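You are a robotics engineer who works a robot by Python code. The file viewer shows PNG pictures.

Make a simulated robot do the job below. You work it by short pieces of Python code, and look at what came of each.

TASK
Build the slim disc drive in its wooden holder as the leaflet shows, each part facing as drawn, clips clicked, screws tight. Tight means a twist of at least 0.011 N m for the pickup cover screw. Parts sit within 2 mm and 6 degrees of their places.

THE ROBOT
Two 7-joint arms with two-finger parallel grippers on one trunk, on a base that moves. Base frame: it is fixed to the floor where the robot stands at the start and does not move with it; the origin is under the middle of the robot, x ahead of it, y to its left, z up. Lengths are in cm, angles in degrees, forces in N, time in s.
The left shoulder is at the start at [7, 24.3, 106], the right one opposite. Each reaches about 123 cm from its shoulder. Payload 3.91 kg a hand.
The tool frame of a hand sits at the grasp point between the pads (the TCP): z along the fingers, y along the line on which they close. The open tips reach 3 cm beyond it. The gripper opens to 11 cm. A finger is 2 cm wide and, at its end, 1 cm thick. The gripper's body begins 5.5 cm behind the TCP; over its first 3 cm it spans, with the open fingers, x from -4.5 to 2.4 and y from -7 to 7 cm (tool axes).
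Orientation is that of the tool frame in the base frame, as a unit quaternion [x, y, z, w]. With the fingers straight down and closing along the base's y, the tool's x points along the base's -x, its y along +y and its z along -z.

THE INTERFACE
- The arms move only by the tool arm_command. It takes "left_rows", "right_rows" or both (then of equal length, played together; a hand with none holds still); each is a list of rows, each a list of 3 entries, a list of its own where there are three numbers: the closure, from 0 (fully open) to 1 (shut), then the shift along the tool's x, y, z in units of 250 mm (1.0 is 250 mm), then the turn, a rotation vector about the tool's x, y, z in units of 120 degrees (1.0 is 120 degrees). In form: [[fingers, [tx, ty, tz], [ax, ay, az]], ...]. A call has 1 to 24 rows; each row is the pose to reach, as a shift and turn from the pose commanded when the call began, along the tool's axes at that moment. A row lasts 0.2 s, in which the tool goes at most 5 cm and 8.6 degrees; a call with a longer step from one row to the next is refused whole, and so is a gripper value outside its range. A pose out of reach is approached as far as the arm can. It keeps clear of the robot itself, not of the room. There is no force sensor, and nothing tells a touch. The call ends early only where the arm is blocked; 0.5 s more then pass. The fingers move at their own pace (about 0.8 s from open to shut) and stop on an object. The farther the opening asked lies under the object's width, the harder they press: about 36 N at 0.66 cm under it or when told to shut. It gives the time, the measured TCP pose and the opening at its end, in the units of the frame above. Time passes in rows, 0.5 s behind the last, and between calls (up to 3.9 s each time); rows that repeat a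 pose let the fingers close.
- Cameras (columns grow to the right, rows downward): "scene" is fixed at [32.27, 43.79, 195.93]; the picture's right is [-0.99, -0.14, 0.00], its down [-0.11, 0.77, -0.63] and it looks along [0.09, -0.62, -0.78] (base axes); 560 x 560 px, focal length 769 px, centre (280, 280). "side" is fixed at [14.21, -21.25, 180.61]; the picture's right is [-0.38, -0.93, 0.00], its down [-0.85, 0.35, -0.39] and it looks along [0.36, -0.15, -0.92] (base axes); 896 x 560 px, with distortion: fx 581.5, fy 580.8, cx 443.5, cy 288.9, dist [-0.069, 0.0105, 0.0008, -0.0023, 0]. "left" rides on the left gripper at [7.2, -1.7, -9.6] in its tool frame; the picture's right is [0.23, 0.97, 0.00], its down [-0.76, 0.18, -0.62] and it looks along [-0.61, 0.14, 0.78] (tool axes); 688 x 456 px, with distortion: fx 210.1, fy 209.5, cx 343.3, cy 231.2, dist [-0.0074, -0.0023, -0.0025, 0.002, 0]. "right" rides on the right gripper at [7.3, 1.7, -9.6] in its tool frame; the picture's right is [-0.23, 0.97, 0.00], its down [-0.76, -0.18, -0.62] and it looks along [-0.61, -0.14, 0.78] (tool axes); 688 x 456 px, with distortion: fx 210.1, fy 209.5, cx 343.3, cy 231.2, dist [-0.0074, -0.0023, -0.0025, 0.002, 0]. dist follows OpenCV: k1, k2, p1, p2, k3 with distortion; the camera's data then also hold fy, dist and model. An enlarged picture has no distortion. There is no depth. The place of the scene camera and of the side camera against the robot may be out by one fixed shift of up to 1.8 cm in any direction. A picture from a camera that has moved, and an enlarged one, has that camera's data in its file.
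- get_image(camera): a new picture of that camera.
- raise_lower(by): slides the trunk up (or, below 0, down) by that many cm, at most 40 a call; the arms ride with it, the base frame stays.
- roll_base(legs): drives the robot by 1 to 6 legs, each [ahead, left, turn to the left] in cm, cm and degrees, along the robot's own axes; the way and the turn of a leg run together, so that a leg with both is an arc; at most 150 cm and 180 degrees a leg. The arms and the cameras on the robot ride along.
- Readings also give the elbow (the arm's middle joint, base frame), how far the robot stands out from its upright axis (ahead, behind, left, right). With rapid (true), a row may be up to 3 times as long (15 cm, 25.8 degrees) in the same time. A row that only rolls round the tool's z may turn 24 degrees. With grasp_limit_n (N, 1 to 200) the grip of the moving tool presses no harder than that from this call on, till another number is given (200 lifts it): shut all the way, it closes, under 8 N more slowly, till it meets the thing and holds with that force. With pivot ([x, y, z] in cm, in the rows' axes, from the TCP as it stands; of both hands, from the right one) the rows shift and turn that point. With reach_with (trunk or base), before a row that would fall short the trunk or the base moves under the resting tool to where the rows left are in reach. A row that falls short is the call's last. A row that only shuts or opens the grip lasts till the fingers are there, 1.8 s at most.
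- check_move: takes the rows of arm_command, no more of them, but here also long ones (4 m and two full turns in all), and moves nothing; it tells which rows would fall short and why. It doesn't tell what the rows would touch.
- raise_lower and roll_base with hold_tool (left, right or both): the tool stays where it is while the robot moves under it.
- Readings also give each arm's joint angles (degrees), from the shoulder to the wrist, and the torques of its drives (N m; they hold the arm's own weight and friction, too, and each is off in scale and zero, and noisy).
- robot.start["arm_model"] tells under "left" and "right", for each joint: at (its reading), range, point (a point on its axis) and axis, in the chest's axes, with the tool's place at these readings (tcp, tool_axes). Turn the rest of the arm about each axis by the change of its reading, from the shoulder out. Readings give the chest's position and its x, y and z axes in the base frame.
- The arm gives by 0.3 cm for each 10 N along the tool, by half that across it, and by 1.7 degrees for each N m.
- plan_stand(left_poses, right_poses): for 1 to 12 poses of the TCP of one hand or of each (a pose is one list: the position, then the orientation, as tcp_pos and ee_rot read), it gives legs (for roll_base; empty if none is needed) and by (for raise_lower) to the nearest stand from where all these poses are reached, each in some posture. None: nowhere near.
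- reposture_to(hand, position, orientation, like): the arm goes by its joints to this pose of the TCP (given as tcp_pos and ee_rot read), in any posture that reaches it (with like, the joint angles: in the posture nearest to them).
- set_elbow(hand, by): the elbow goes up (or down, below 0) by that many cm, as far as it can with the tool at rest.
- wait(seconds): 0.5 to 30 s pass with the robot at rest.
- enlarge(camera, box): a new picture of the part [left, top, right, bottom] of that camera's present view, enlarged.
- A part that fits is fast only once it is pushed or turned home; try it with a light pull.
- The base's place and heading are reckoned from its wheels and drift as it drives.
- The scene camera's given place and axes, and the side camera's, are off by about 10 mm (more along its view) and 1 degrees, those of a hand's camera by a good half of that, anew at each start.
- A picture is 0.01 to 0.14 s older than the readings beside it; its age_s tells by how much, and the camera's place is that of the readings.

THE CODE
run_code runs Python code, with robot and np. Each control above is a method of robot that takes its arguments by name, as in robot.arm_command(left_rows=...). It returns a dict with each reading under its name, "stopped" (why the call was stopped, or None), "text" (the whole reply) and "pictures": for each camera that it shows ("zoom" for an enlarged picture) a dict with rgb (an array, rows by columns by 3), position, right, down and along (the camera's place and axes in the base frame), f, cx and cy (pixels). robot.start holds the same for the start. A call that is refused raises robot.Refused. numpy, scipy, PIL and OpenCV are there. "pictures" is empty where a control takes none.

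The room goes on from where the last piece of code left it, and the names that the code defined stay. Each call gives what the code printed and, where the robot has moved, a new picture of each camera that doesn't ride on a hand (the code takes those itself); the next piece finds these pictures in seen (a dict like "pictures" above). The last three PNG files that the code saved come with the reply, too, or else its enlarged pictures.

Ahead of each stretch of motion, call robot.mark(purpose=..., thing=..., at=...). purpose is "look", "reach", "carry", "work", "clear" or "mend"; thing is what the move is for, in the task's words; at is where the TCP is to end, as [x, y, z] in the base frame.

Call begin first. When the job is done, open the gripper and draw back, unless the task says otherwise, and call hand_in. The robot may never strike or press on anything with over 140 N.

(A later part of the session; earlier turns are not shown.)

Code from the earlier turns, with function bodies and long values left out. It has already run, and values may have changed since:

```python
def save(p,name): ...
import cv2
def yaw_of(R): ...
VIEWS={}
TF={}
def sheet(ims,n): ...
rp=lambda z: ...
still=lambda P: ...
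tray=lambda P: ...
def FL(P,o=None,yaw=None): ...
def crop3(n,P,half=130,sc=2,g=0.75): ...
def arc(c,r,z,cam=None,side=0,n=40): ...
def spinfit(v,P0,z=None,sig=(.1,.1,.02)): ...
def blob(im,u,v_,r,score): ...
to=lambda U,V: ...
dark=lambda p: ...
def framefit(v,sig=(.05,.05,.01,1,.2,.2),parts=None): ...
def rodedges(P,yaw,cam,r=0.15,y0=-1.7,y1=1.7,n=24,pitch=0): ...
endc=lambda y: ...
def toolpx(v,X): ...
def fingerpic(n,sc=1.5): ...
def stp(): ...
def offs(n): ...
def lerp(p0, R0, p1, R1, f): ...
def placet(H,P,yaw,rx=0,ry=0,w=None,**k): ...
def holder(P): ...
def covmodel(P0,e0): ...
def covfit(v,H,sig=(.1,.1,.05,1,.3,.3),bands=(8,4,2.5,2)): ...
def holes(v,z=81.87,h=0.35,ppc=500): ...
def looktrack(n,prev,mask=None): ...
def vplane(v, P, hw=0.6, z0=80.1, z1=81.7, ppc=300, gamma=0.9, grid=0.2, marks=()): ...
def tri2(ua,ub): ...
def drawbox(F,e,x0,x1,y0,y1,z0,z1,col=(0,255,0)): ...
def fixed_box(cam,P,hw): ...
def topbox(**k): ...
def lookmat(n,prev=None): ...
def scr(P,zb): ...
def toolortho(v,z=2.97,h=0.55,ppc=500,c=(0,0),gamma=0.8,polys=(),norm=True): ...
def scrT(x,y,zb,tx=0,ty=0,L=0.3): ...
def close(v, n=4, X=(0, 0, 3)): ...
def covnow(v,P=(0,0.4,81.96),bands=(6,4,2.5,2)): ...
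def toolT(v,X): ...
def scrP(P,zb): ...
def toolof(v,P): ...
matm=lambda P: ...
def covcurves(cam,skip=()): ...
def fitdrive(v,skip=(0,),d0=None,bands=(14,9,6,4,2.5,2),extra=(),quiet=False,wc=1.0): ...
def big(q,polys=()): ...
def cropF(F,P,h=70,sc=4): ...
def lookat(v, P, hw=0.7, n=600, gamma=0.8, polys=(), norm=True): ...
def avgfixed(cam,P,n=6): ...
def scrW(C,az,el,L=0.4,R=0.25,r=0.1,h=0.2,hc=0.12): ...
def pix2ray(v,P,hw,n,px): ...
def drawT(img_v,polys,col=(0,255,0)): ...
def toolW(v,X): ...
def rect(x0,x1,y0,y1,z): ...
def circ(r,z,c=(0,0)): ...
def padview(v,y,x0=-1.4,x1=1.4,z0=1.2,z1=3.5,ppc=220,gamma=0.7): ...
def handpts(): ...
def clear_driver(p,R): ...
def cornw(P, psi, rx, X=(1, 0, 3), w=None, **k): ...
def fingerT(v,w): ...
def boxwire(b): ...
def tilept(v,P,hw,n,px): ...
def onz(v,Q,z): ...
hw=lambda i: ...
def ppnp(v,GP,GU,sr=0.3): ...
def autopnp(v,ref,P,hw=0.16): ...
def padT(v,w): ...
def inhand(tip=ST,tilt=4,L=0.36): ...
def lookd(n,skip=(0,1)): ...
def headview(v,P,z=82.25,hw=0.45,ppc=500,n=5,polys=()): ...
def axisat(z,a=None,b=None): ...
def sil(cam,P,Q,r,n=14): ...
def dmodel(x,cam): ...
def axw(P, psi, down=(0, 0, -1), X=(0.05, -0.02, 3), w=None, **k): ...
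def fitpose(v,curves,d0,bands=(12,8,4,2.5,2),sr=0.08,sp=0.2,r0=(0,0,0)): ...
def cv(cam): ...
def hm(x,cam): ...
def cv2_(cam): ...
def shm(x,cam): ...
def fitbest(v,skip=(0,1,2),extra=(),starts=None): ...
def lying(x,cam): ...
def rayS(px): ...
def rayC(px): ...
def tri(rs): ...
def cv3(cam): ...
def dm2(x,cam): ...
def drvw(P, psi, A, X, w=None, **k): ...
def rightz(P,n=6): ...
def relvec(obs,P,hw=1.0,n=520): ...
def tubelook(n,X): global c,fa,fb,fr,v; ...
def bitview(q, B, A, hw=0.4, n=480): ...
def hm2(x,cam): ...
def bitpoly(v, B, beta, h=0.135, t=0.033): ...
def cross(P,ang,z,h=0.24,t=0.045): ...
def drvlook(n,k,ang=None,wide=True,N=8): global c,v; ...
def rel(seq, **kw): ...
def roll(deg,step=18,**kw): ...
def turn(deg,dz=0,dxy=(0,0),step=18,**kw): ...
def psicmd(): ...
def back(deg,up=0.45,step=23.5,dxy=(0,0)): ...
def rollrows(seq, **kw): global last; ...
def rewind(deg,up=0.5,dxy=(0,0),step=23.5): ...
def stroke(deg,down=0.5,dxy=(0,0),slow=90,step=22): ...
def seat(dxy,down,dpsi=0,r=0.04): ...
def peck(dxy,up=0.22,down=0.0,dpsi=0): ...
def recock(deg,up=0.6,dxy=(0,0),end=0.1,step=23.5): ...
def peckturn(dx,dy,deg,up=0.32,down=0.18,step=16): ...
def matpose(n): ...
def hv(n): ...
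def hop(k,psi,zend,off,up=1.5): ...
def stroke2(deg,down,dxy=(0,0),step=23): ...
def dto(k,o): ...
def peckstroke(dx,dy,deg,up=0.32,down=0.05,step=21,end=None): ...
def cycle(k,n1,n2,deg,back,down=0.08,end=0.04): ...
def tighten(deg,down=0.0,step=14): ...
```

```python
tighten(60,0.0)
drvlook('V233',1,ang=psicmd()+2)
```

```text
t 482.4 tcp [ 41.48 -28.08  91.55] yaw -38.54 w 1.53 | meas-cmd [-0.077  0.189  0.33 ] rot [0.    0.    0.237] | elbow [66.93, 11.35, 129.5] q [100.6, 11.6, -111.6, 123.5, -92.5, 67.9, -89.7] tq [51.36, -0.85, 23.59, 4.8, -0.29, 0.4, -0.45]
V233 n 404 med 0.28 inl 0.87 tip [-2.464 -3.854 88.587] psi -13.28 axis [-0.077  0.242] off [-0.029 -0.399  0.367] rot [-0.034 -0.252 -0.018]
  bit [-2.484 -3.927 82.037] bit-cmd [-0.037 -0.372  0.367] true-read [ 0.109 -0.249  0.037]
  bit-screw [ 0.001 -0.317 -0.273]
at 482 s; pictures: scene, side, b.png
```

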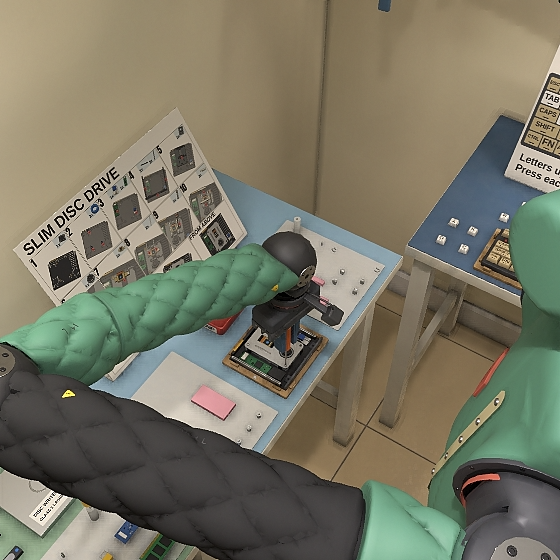

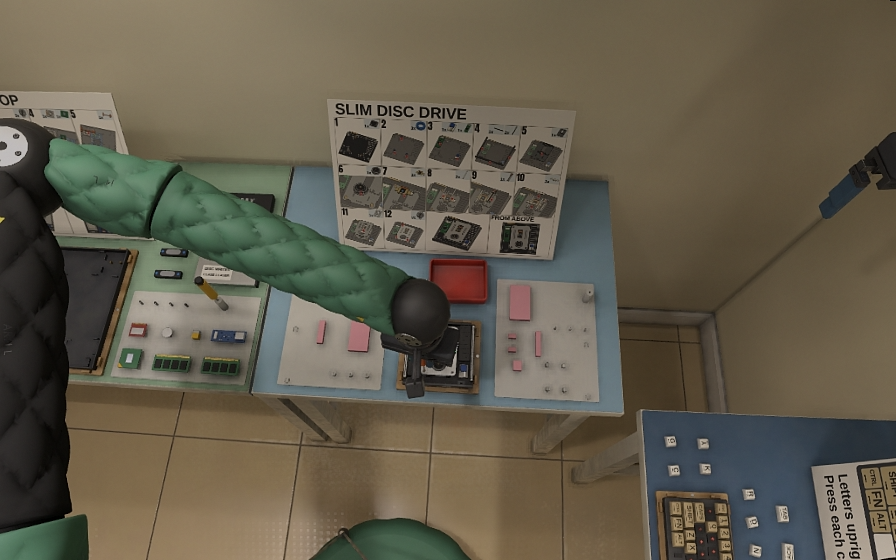

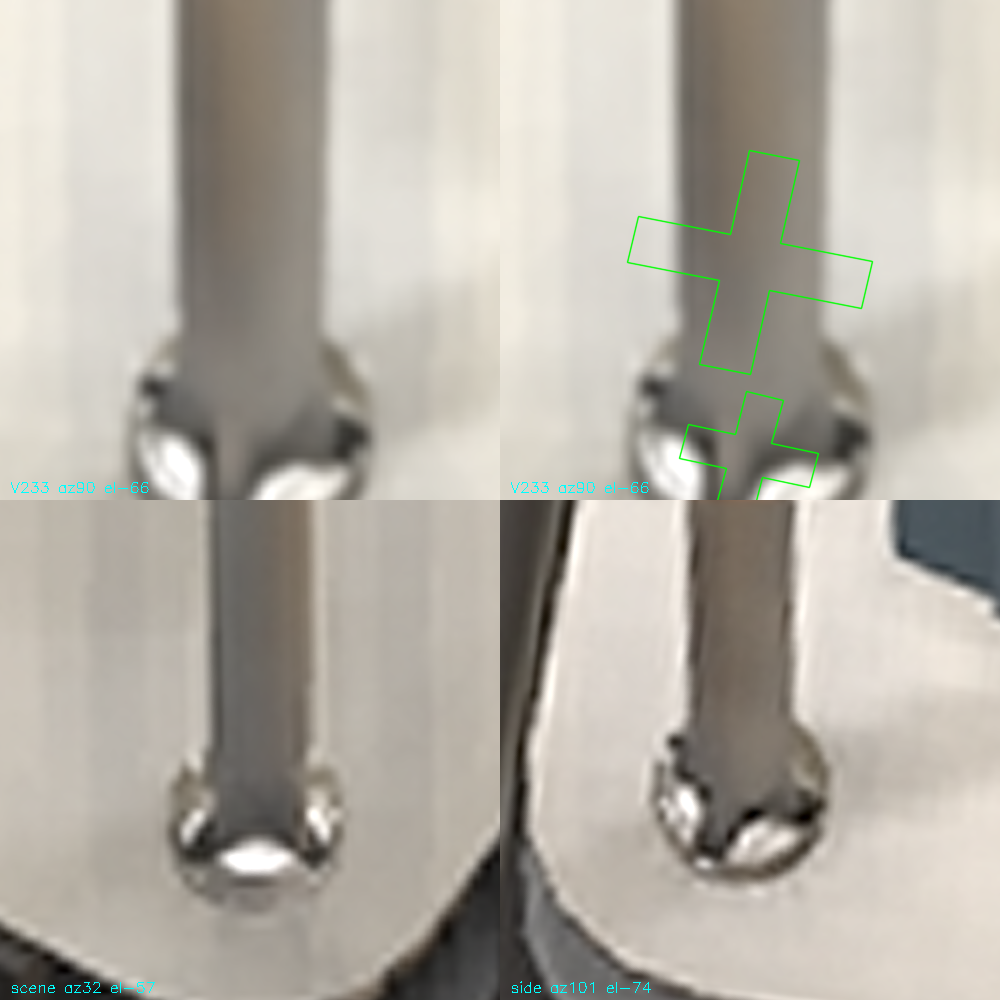

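```python
def hvs(ns):
    ims=[]
    for n in ns:
        o=np.array(hv(n)).copy(); cv2.putText(o,n,(10,30),0,0.9,(0,255,255),2); ims.append(o)
    save(sheet(ims,3),'c.png')
hvs(['V230','V231','V232','V233','V216','V218'])
```

```text
at 482 s; pictures: c.png
```

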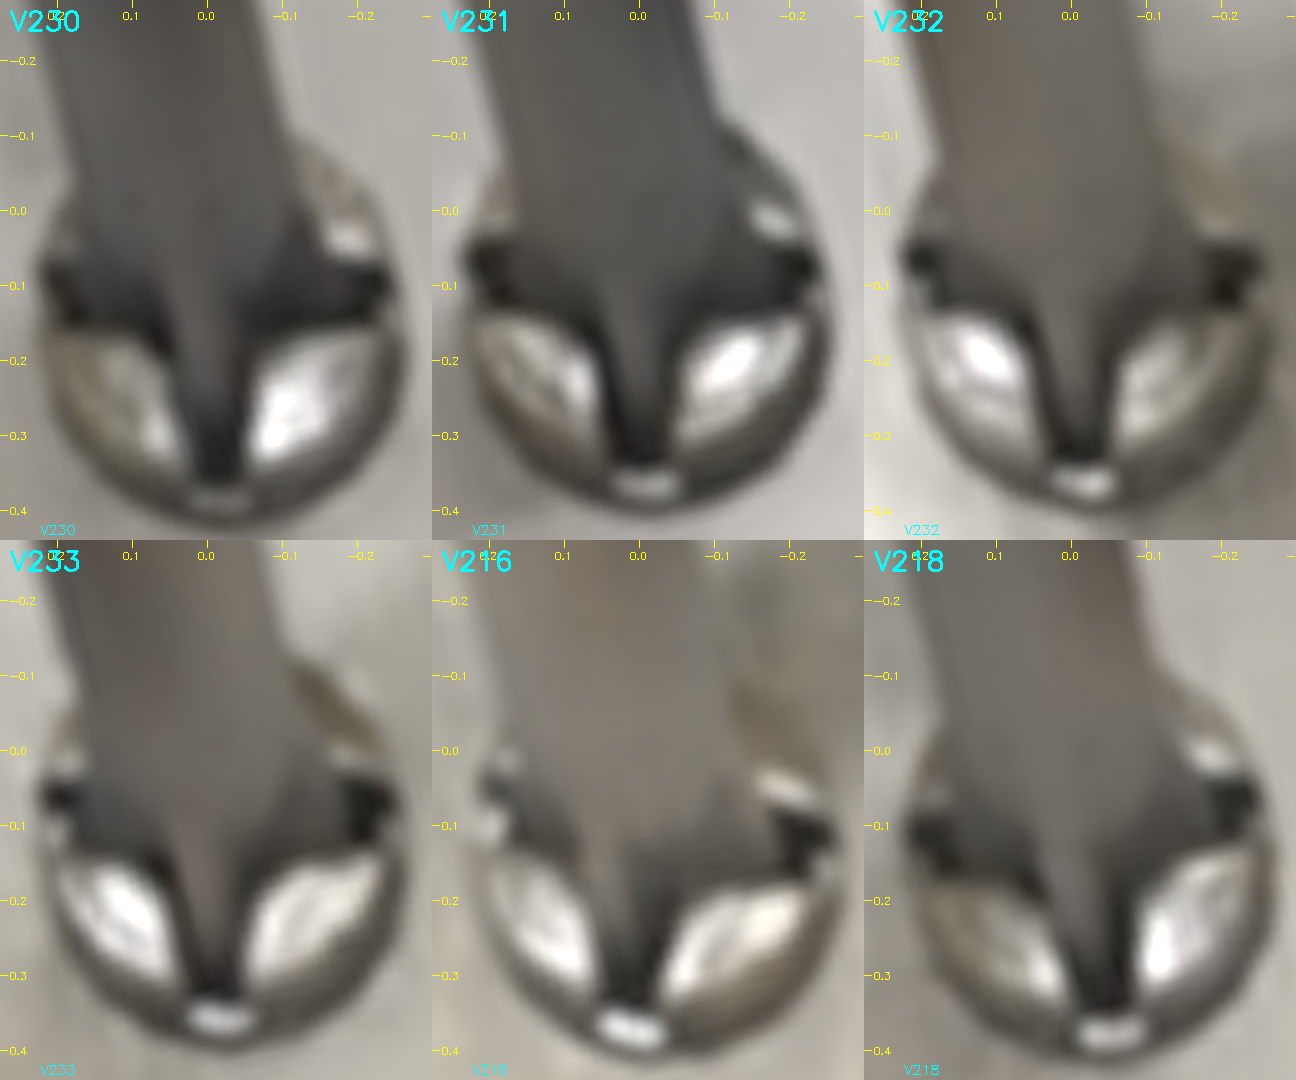

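```python
tighten(76.5,0.0)
drvlook('V234',1,ang=psicmd()+2)
hvs(['V230','V233','V234','V212','V216','V218'])
```

```text
t 484.3 tcp [ 41.5  -28.14  91.6 ] yaw -115.16 w 1.53 | meas-cmd [-0.057  0.129  0.38 ] rot [0.132 0.22  0.111] | elbow [66.69, 11.07, 130.37] q [101.6, 11.3, -112.1, 123.3, -91.3, 67.1, -166.7] tq [50.71, 0.58, 23.03, 1.58, -0.87, 0.18, -0.34]
V234 n 412 med 0.27 inl 0.79 tip [-2.396 -3.539 88.552] psi -89.84 axis [-0.118 -0.315] off [ 0.039 -0.084  0.332] rot [0.109 0.015 0.048]
  bit [-2.51  -3.588 82.003] bit-cmd [ 0.025 -0.121  0.333] true-read [ 0.132  0.035 -0.048]
  bit-screw [-0.025  0.022 -0.307]
at 484 s; pictures: scene, side, b.png, c.png
```

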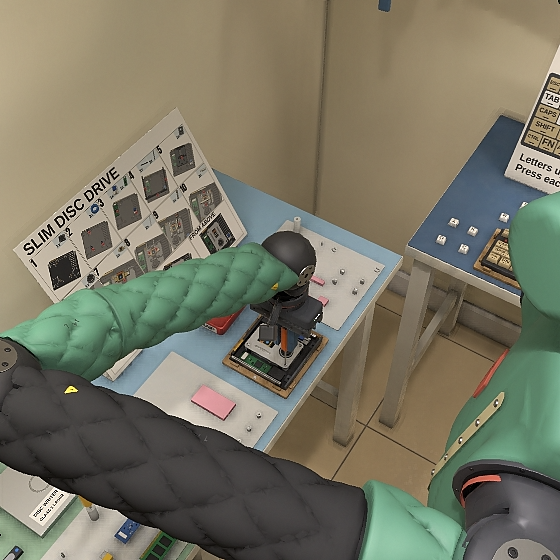

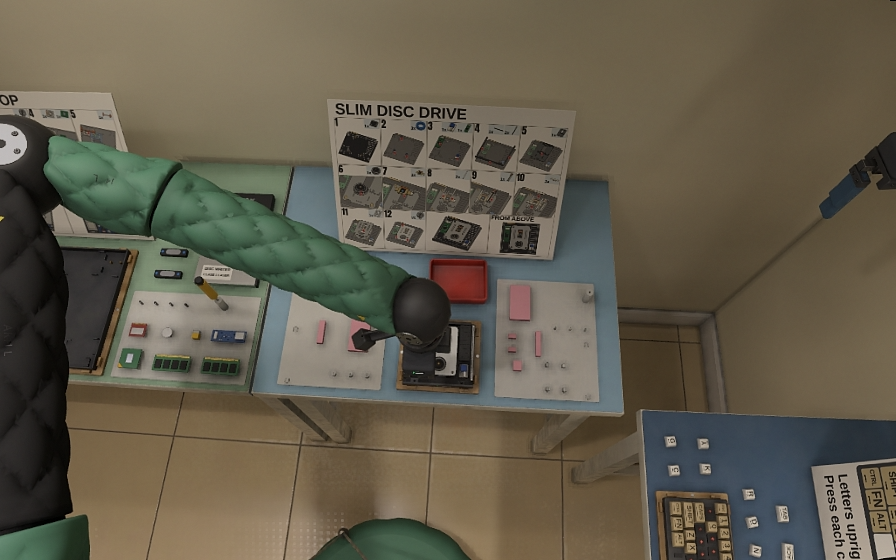

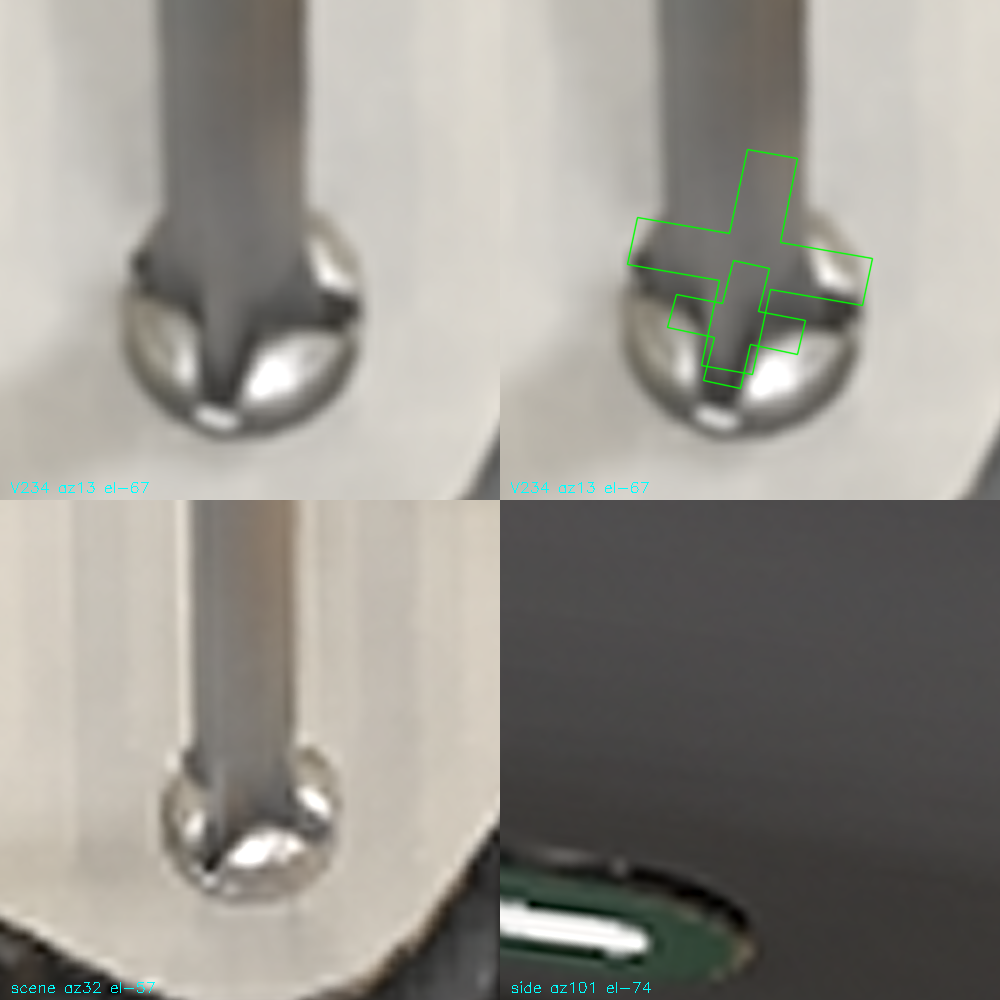

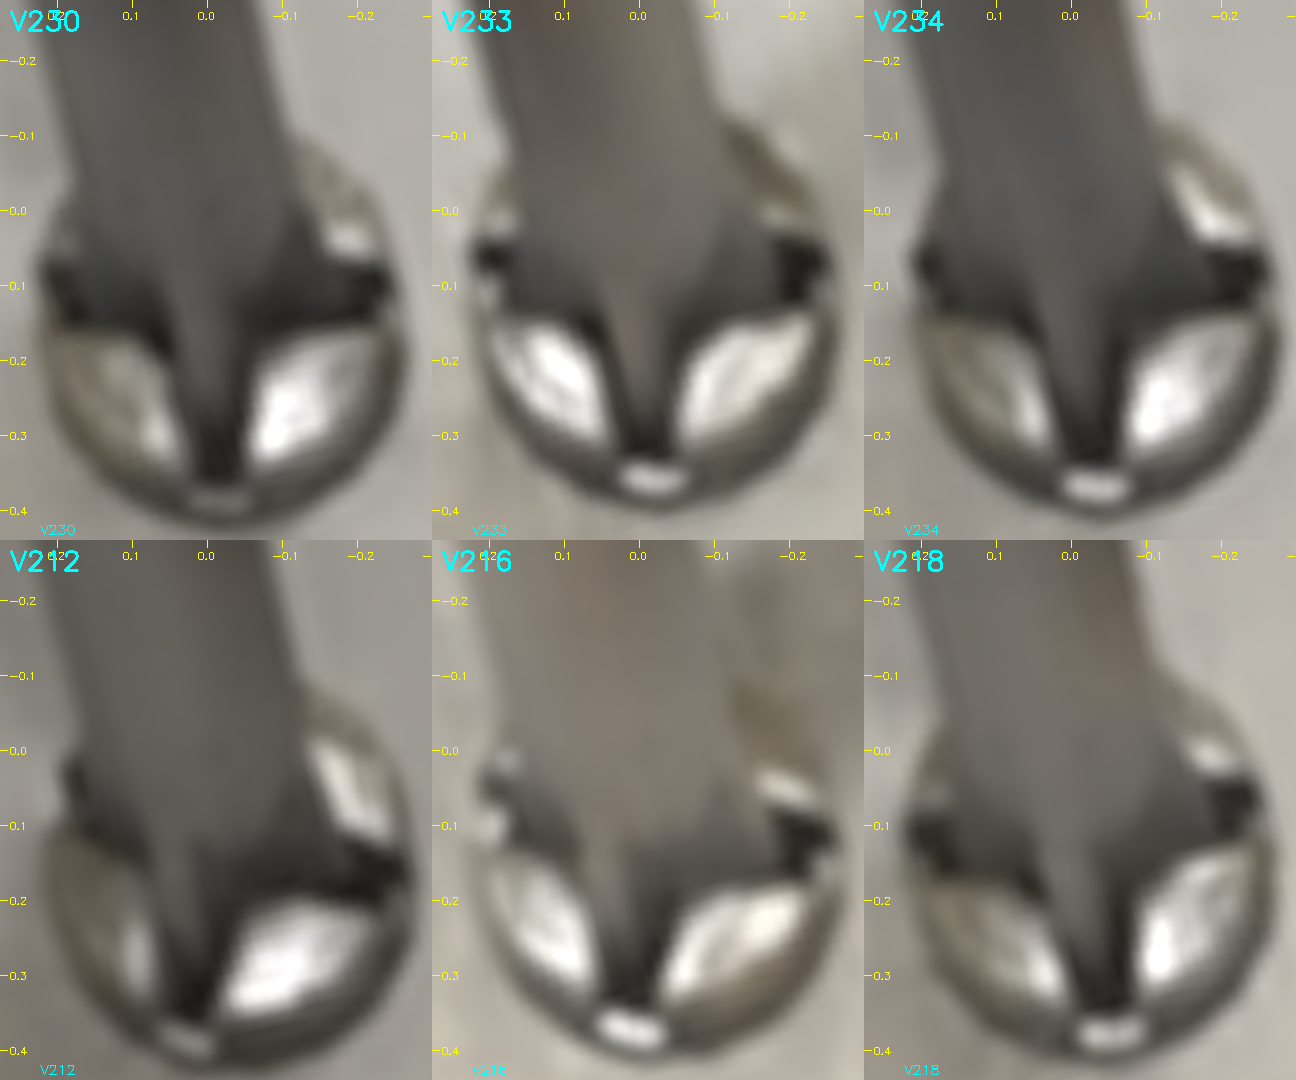

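```python
import time
t0=time.time()
rs=[robot.get_image(camera='left') for i in range(6)]
print(time.time()-t0)
for r in rs: print({k:r[k] for k in r if k in('t','left_joint torques','left_joint angles')})
print(rs[0].keys())
for k in [k for k in VIEWS if k[0]=='V' and k[1:].isdigit() and int(k[1:])>=194]:
    q=VIEWS[k]; print(k,'psi %.1f'%((yaw_of(q['cmd'][1])-TF['yaw']+100)%360-100),'pnp lag %.2f'%((yaw_of(q['tR'])-yaw_of(q['cmd'][1])+180)%360-180),'read lag %.2f'%((yaw_of(q['R'])-yaw_of(q['cmd'][1])+180)%360-180))
```

```text
3.1346657276153564
{}
{}
{}
{}
{}
{}
dict_keys(['stopped', 'text', 'taken', 'pictures'])
V194 psi 89.0 pnp lag -0.05 read lag -0.23
V195 psi -1.0 pnp lag 0.30 read lag 0.04
V196 psi -83.0 pnp lag 0.19 read lag -0.03
V197 psi 245.0 pnp lag 0.07 read lag 0.04
V198 psi -83.0 pnp lag 0.14 read lag 0.04
V199 psi 221.0 pnp lag -0.02 read lag 0.14
V200 psi 111.0 pnp lag 0.21 read lag 0.30
V201 psi -89.0 pnp lag 0.04 read lag -0.06
V202 psi 188.0 pnp lag -0.15 read lag -0.11
V203 psi 190.5 pnp lag 0.01 read lag -0.16
V204 psi 190.5 pnp lag 0.03 read lag -0.04
V205 psi 50.5 pnp lag 0.08 read lag -0.16
V206 psi -88.5 pnp lag -0.18 read lag -0.21
V207 psi 181.5 pnp lag 0.08 read lag 0.12
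V208 psi 121.5 pnp lag 0.29 read lag 0.26
V209 psi 121.5 pnp lag 0.34 read lag 0.42
V210 psi 51.5 pnp lag 0.29 read lag 0.26
V211 psi -18.5 pnp lag 0.14 read lag 0.09
V212 psi -91.5 pnp lag 0.47 read lag 0.37
V213 psi 88.5 pnp lag 0.04 read lag 0.12
V214 psi 48.5 pnp lag 0.76 read lag 0.31
V215 psi 18.5 pnp lag 0.78 read lag 0.46
V216 psi -31.5 pnp lag 0.77 read lag 0.57
V217 psi -90.5 pnp lag 0.98 read lag 0.61
V218 psi -90.5 pnp lag 0.98 read lag 0.61
V219 psi 243.0 pnp lag 0.01 read lag -0.17
V220 psi 248.0 pnp lag 0.04 read lag -0.27
V221 psi -89.0 pnp lag -0.16 read lag 0.03
V222 psi 182.0 pnp lag -0.27 read lag -0.04
V223 psi 182.0 pnp lag -0.22 read lag -0.04
V224 psi -90.0 pnp lag 0.04 read lag -0.05
V225 psi 183.0 pnp lag -0.09 read lag 0.13
V226 psi -90.0 pnp lag 0.01 read lag -0.30
V227 psi 182.0 pnp lag -0.12 read lag -0.16
V228 psi -90.0 pnp lag 0.05 read lag -0.30
V229 psi 182.5 pnp lag -0.17 read lag -0.18
V230 psi -90.0 pnp lag 0.02 read lag -0.05
V231 psi 181.5 pnp lag 0.00 read lag -0.13
V232 psi 46.5 pnp lag 0.17 read lag 0.09
V233 psi -13.5 pnp lag 0.22 read lag 0.24
V234 psi -90.0 pnp lag 0.16 read lag 0.11
at 484 s; pictures: none, as the robot has not moved
```

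```python
recock(271,up=0.75,dxy=(0,0.0),end=0.1)
drvlook('V235',1,ang=1)
```

```text
t 487.9 tcp [ 41.5  -28.16  91.88] yaw -204.12 w 1.53 | meas-cmd [-0.057  0.109  0.56 ] rot [ 0.24  -0.52   0.148] | elbow [67.44, 11.37, 128.58] q [99.2, 11.9, -110.2, 123.4, -93.2, 70.2, 104.9] tq [49.5, 0.06, 21.39, 4.13, -0.34, -0.34, -0.31]
V235 n 536 med 0.36 inl 0.87 tip [-2.56  -3.649 88.721] psi -178.93 axis [-0.551  0.379] off [-0.125 -0.194  0.401] rot [ 0.097 -0.058 -0.079]
  bit [-2.636 -3.506 82.173] bit-cmd [-0.188 -0.151  0.403] true-read [-0.027 -0.115 -0.159]
  bit-screw [-0.151  0.104 -0.137]
at 488 s; pictures: scene, side, b.png
```

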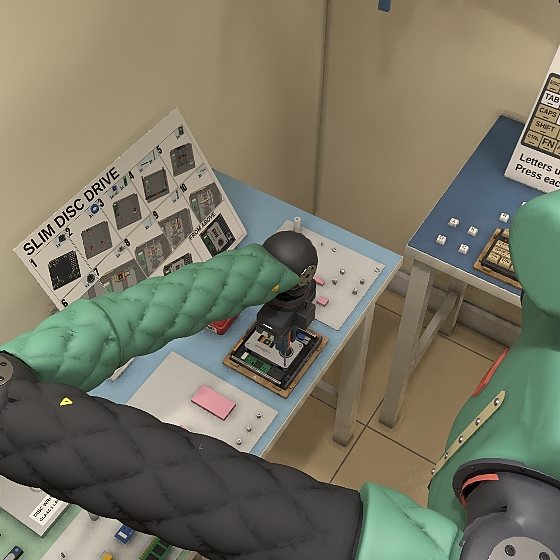

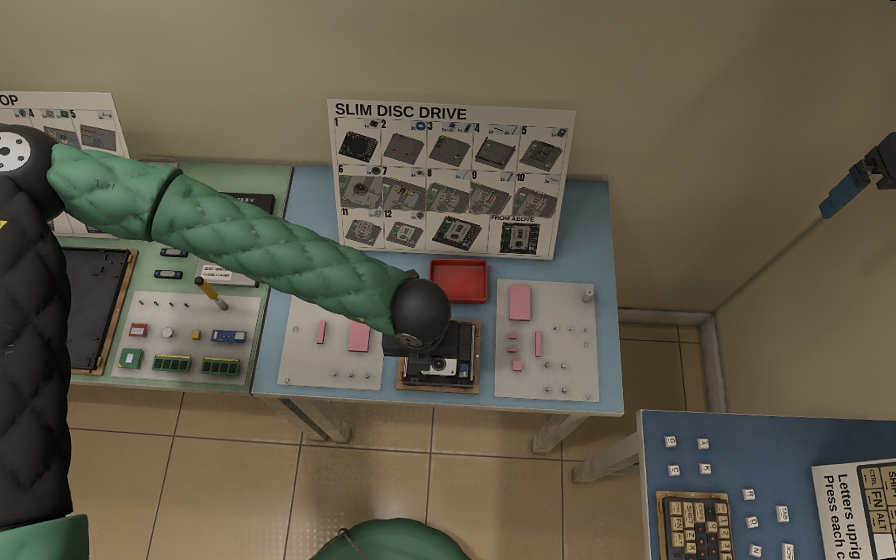

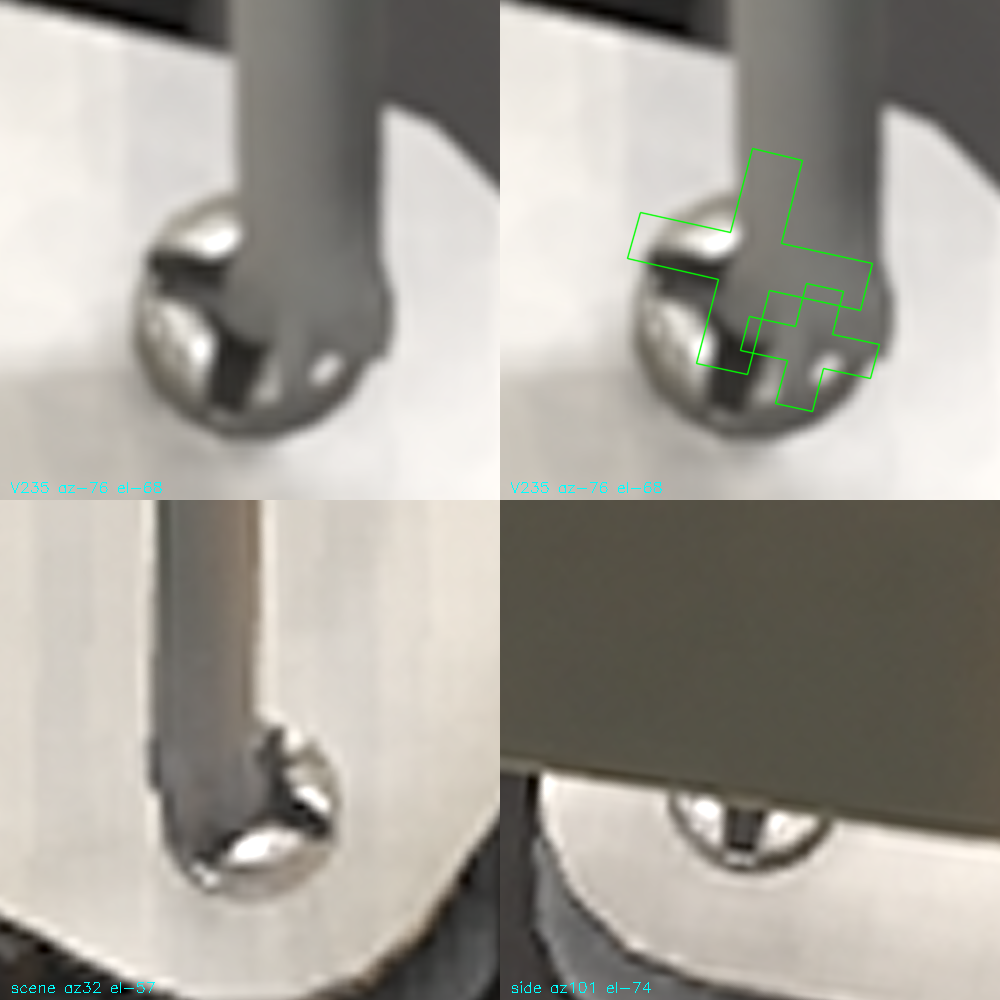

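```python
rollrows([(0.02,-0.01,0.5,0),(0.05,-0.01,0.52,0),(0.05,-0.01,0.28,0),(0.05,-0.01,0.04,0)])
drvlook('V236',1,ang=1)
```

```text
t 489.2 tcp [ 41.5  -28.18  91.85] yaw -204.37 w 1.53 | meas-cmd [-0.027  0.13   0.49 ] rot [ 0.112 -0.024 -0.1  ] | elbow [67.55, 11.55, 128.43] q [98.9, 12.1, -110.0, 123.3, -92.9, 70.0, 104.4] tq [47.96, -1.1, 21.31, 3.86, -0.8, 0.46, -0.33]
V236 n 547 med 0.28 inl 0.87 tip [-2.432 -3.68  88.721] psi -179.09 axis [-0.179  0.025] off [-0.047 -0.215  0.361] rot [ 0.039 -0.075  0.014]
  bit [-2.466 -3.577 82.171] bit-cmd [-0.067 -0.212  0.361] true-read [ 0.065 -0.134 -0.129]
  bit-screw [ 0.019  0.033 -0.139]
at 489 s; pictures: scene, side, b.png
```

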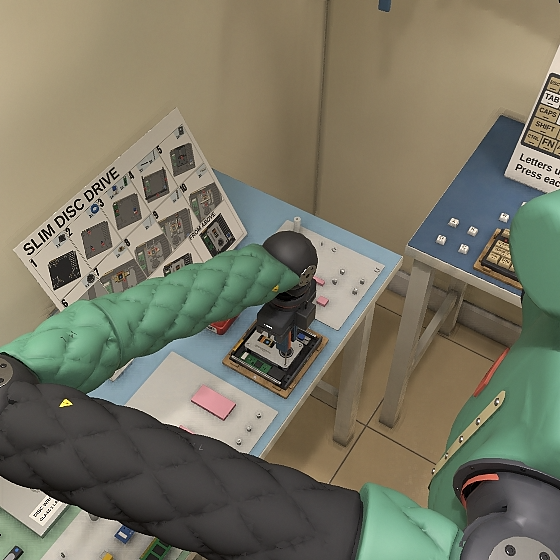

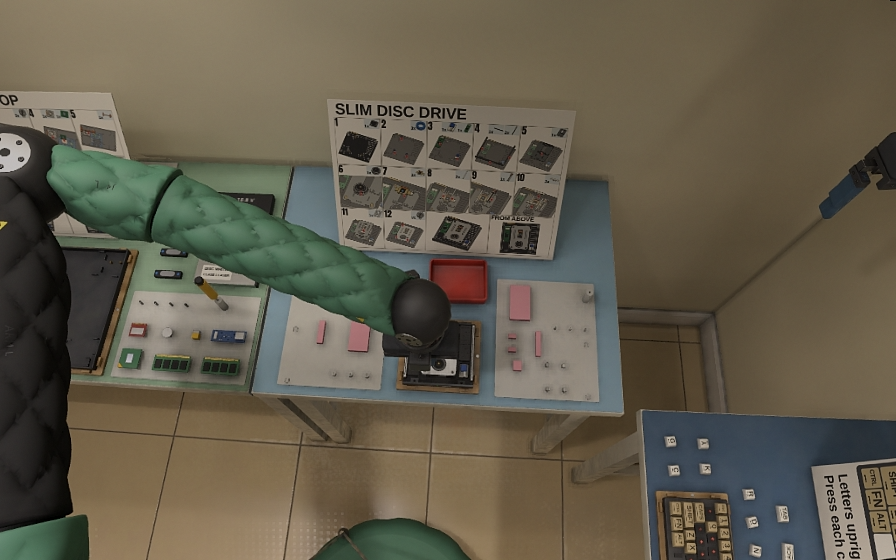

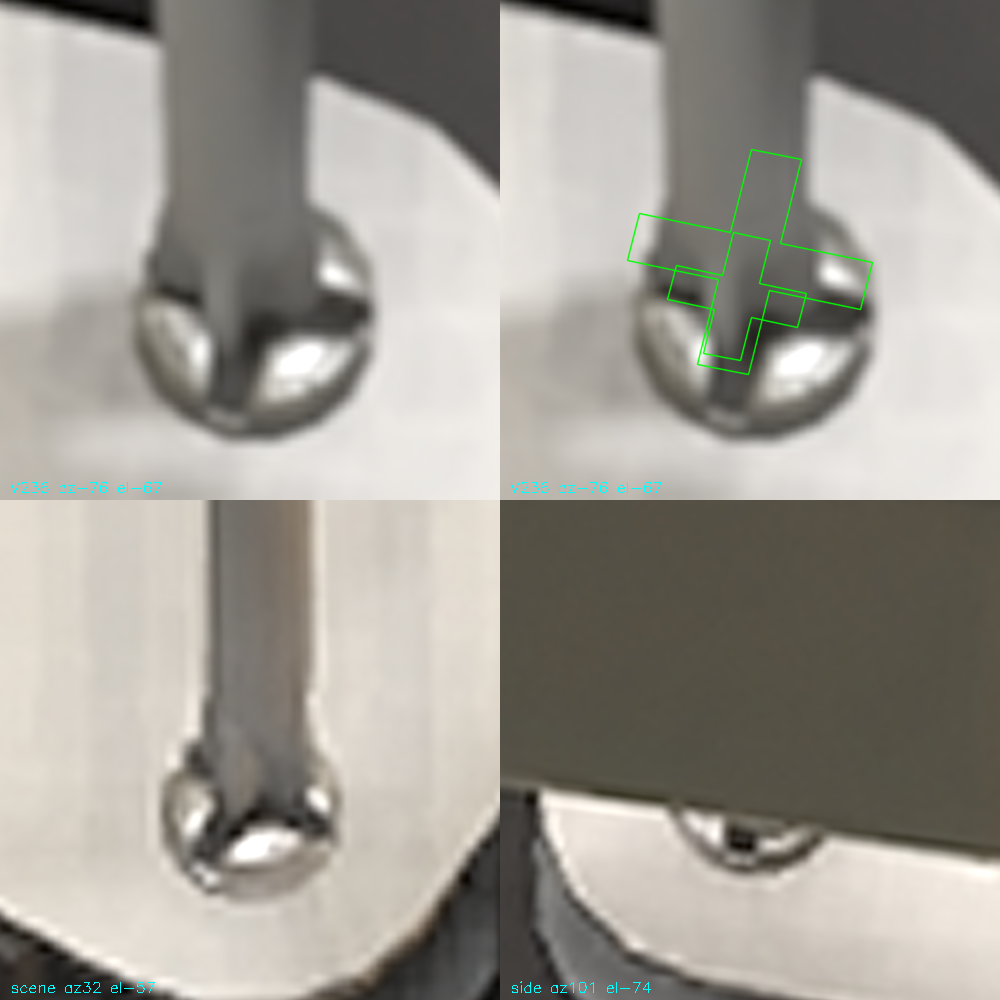

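```python
peckturn(-0.04,0.0,60,up=0.36,down=0.12,step=14)
drvlook('V237',1,ang=psicmd()+2)
hvs(['V231','V234','V237'])
```

```text
t 491.1 tcp [ 41.51 -28.14  91.85] yaw -264.09 w 1.53 | meas-cmd [-0.034  0.134  0.61 ] rot [ 0.008 -0.162  0.189] | elbow [67.1, 11.64, 128.97] q [99.6, 11.8, -110.8, 123.4, -93.0, 69.2, 44.8] tq [46.16, -0.15, 20.55, 3.65, -0.43, -0.09, -0.33]
V237 n 503 med 0.25 inl 0.88 tip [-2.561 -3.796 88.655] psi -238.93 axis [-0.476  0.903] off [-0.136 -0.331  0.415] rot [ 0.038 -0.858 -0.122]
  bit [-2.536 -3.631 82.107] bit-cmd [-0.19  -0.228  0.417] true-read [-0.025 -0.251 -0.195]
  bit-screw [-0.051 -0.021 -0.203]
at 491 s; pictures: scene, side, b.png, c.png
```

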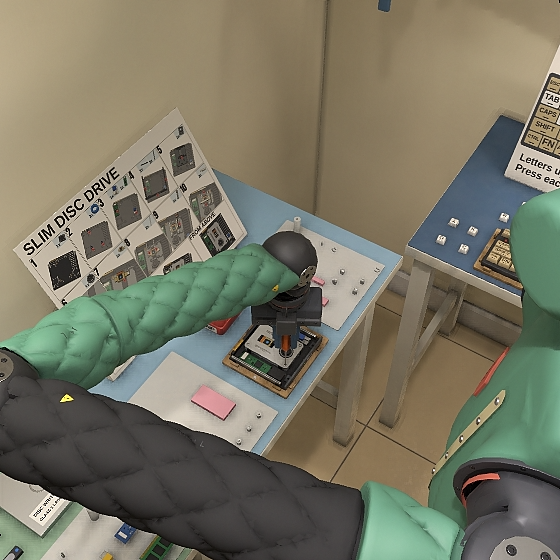

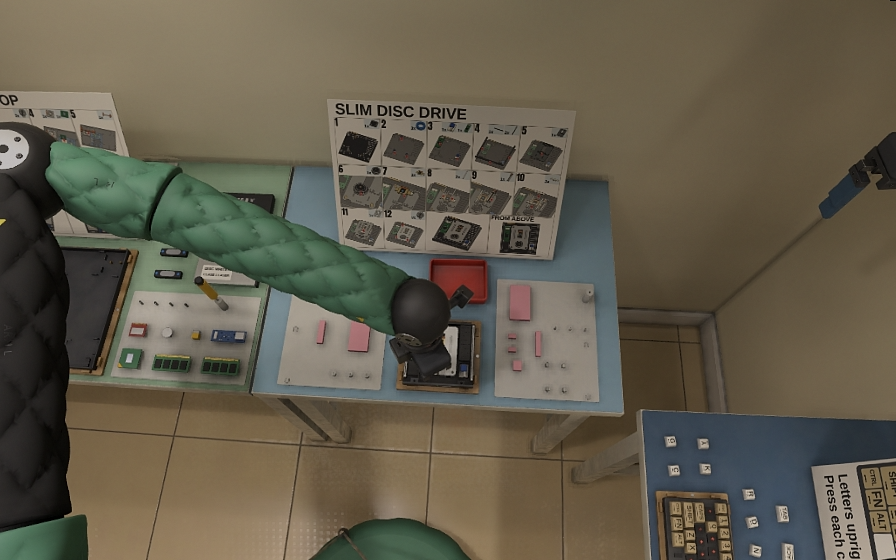

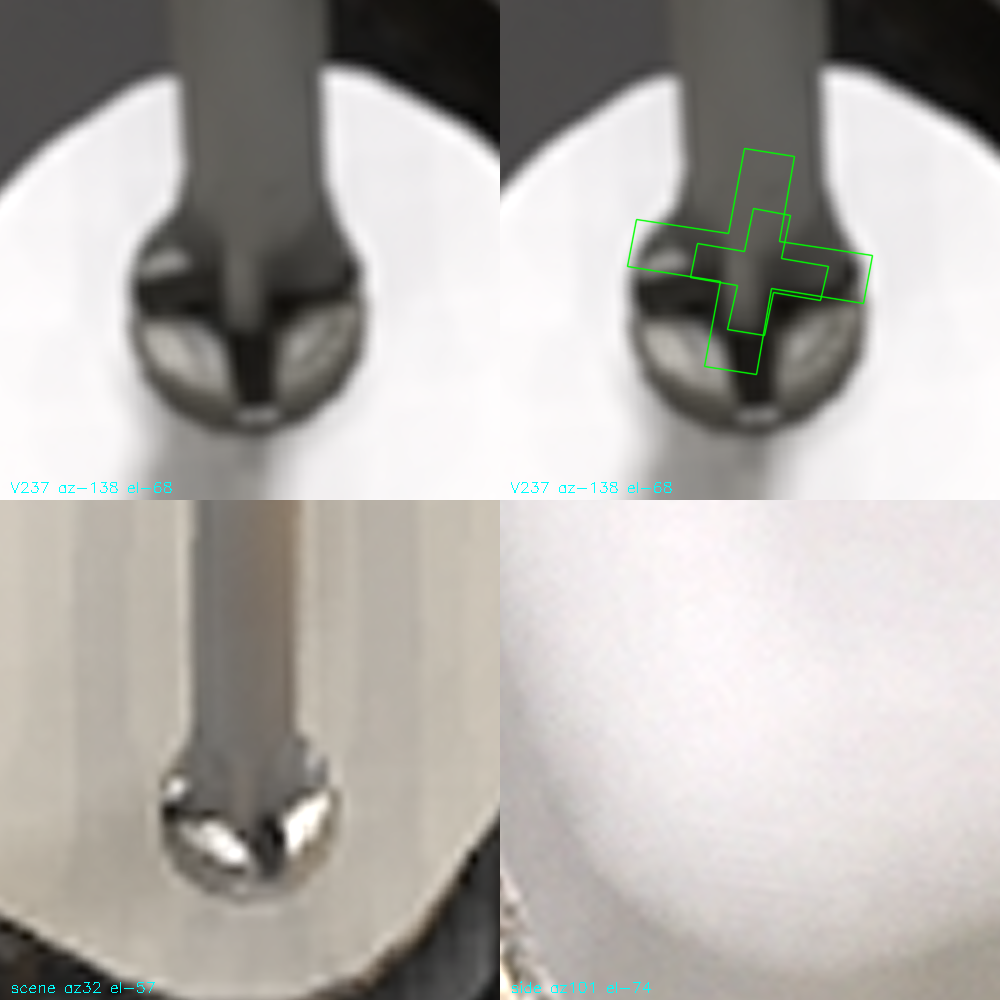

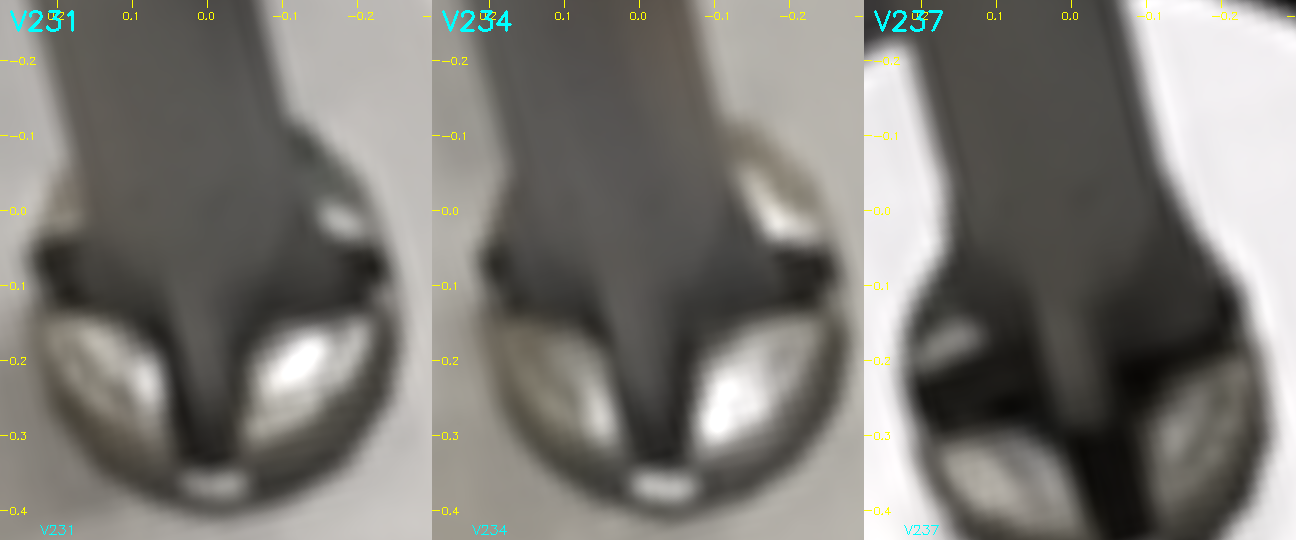

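```python
rollrows([(0.01,0.0,0.45,0),(0.03,0.015,0.52,-8),(0.03,0.015,0.45,-15),(0.03,0.015,0.15,-15)])
drvlook('V238',1,ang=psicmd())
hvs(['V231','V237','V238'])
```

```text
t 492.3 tcp [ 41.5  -28.11  91.52] yaw -249.22 w 1.53 | meas-cmd [-0.044  0.197  0.13 ] rot [-0.189  0.13   0.05 ] | elbow [66.86, 11.28, 128.77] q [99.7, 11.9, -110.8, 123.4, -92.8, 68.9, 59.5] tq [52.64, 0.18, 26.46, 3.66, -0.57, 0.23, -0.59]
V238 n 505 med 0.25 inl 0.84 tip [-2.525 -3.764 88.536] psi -224.20 axis [-0.153  0.77 ] off [-0.13  -0.314  0.146] rot [-0.    -0.893 -0.256]
  bit [-2.481 -3.596 81.987] bit-cmd [-0.147 -0.226  0.147] true-read [ 0.017 -0.187  0.016]
  bit-screw [ 0.004  0.014 -0.323]
at 492 s; pictures: scene, side, b.png, c.png
```

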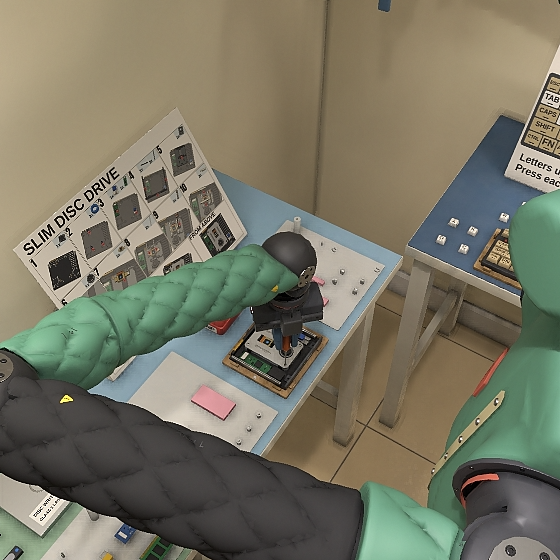

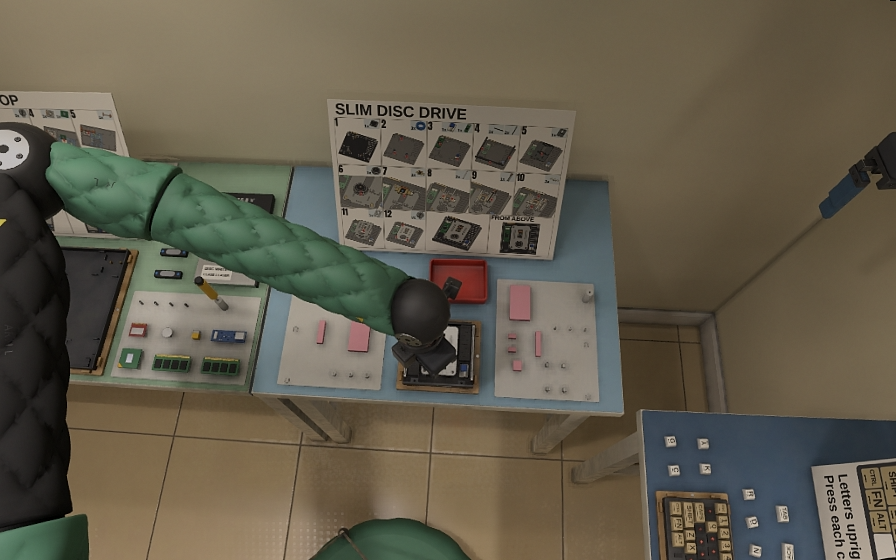

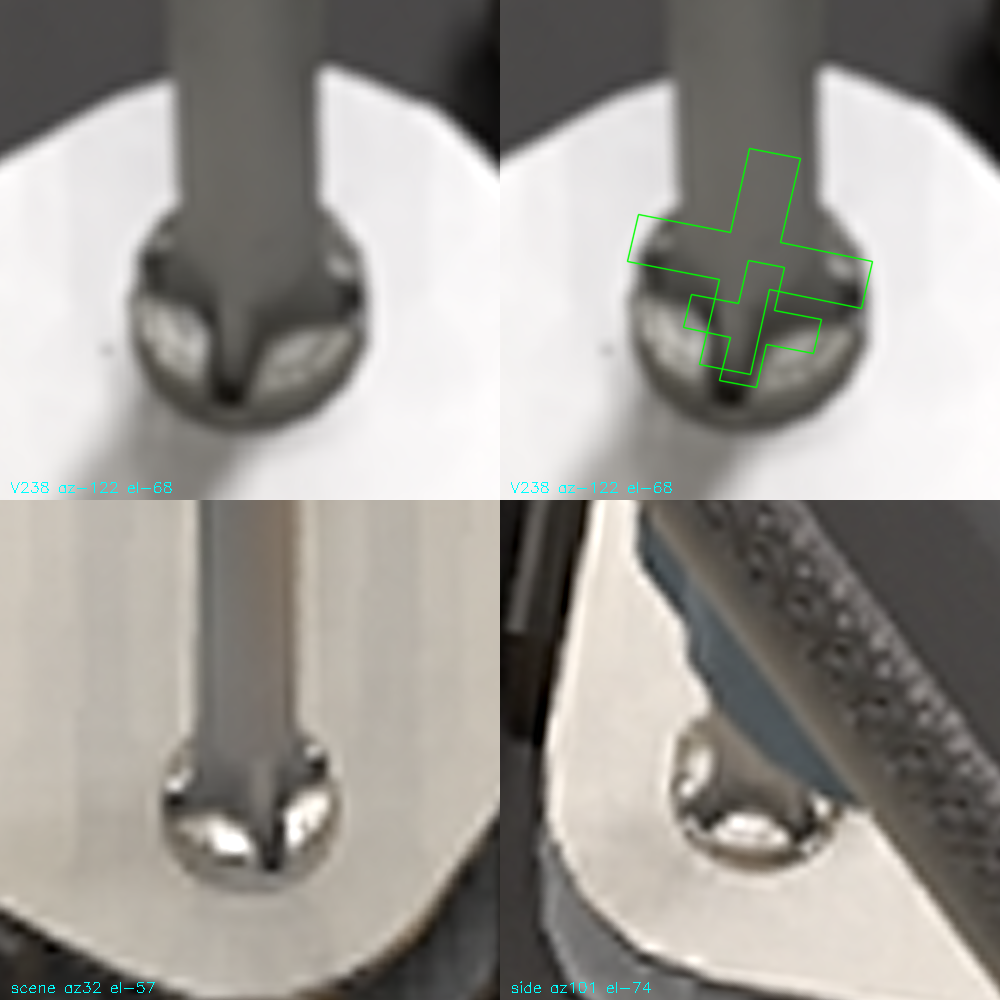

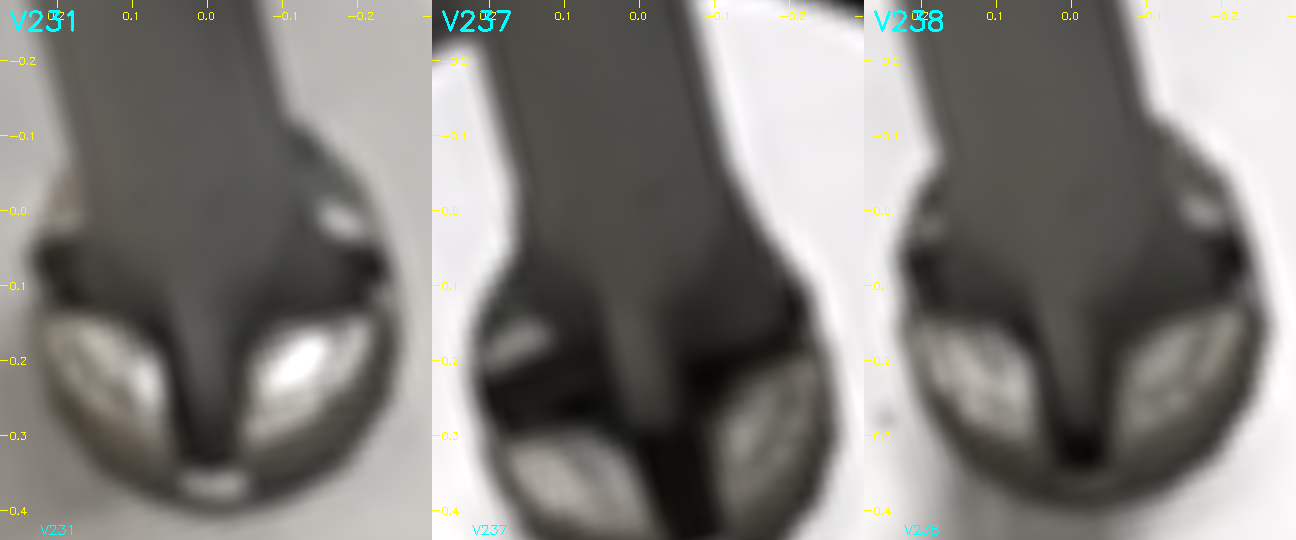

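```python
tighten(46,0.18,step=10)
drvlook('V239',1,ang=psicmd()+5)
hvs(['V238','V239','V218'])
```

```text
t 493.8 tcp [ 41.49 -28.12  91.51] yaw 65.09 w 1.53 | meas-cmd [-0.054  0.187  0.3  ] rot [-0.097 -0.061  0.365] | elbow [66.62, 11.16, 129.47] q [100.5, 11.7, -111.1, 123.4, -92.3, 68.5, 13.9] tq [49.17, 0.35, 21.1, 4.94, -0.29, -0.01, -0.47]
V239 n 523 med 0.25 inl 0.94 tip [-2.532 -3.731 88.472] psi 90.36 axis [-0.425  0.865] off [-0.137 -0.281  0.262] rot [ 0.111 -0.902  0.002]
  bit [-2.48  -3.619 81.923] bit-cmd [-0.185 -0.181  0.263] true-read [ 0.006 -0.157 -0.038]
  bit-screw [ 0.005 -0.009 -0.387]
at 494 s; pictures: scene, side, b.png, c.png
```

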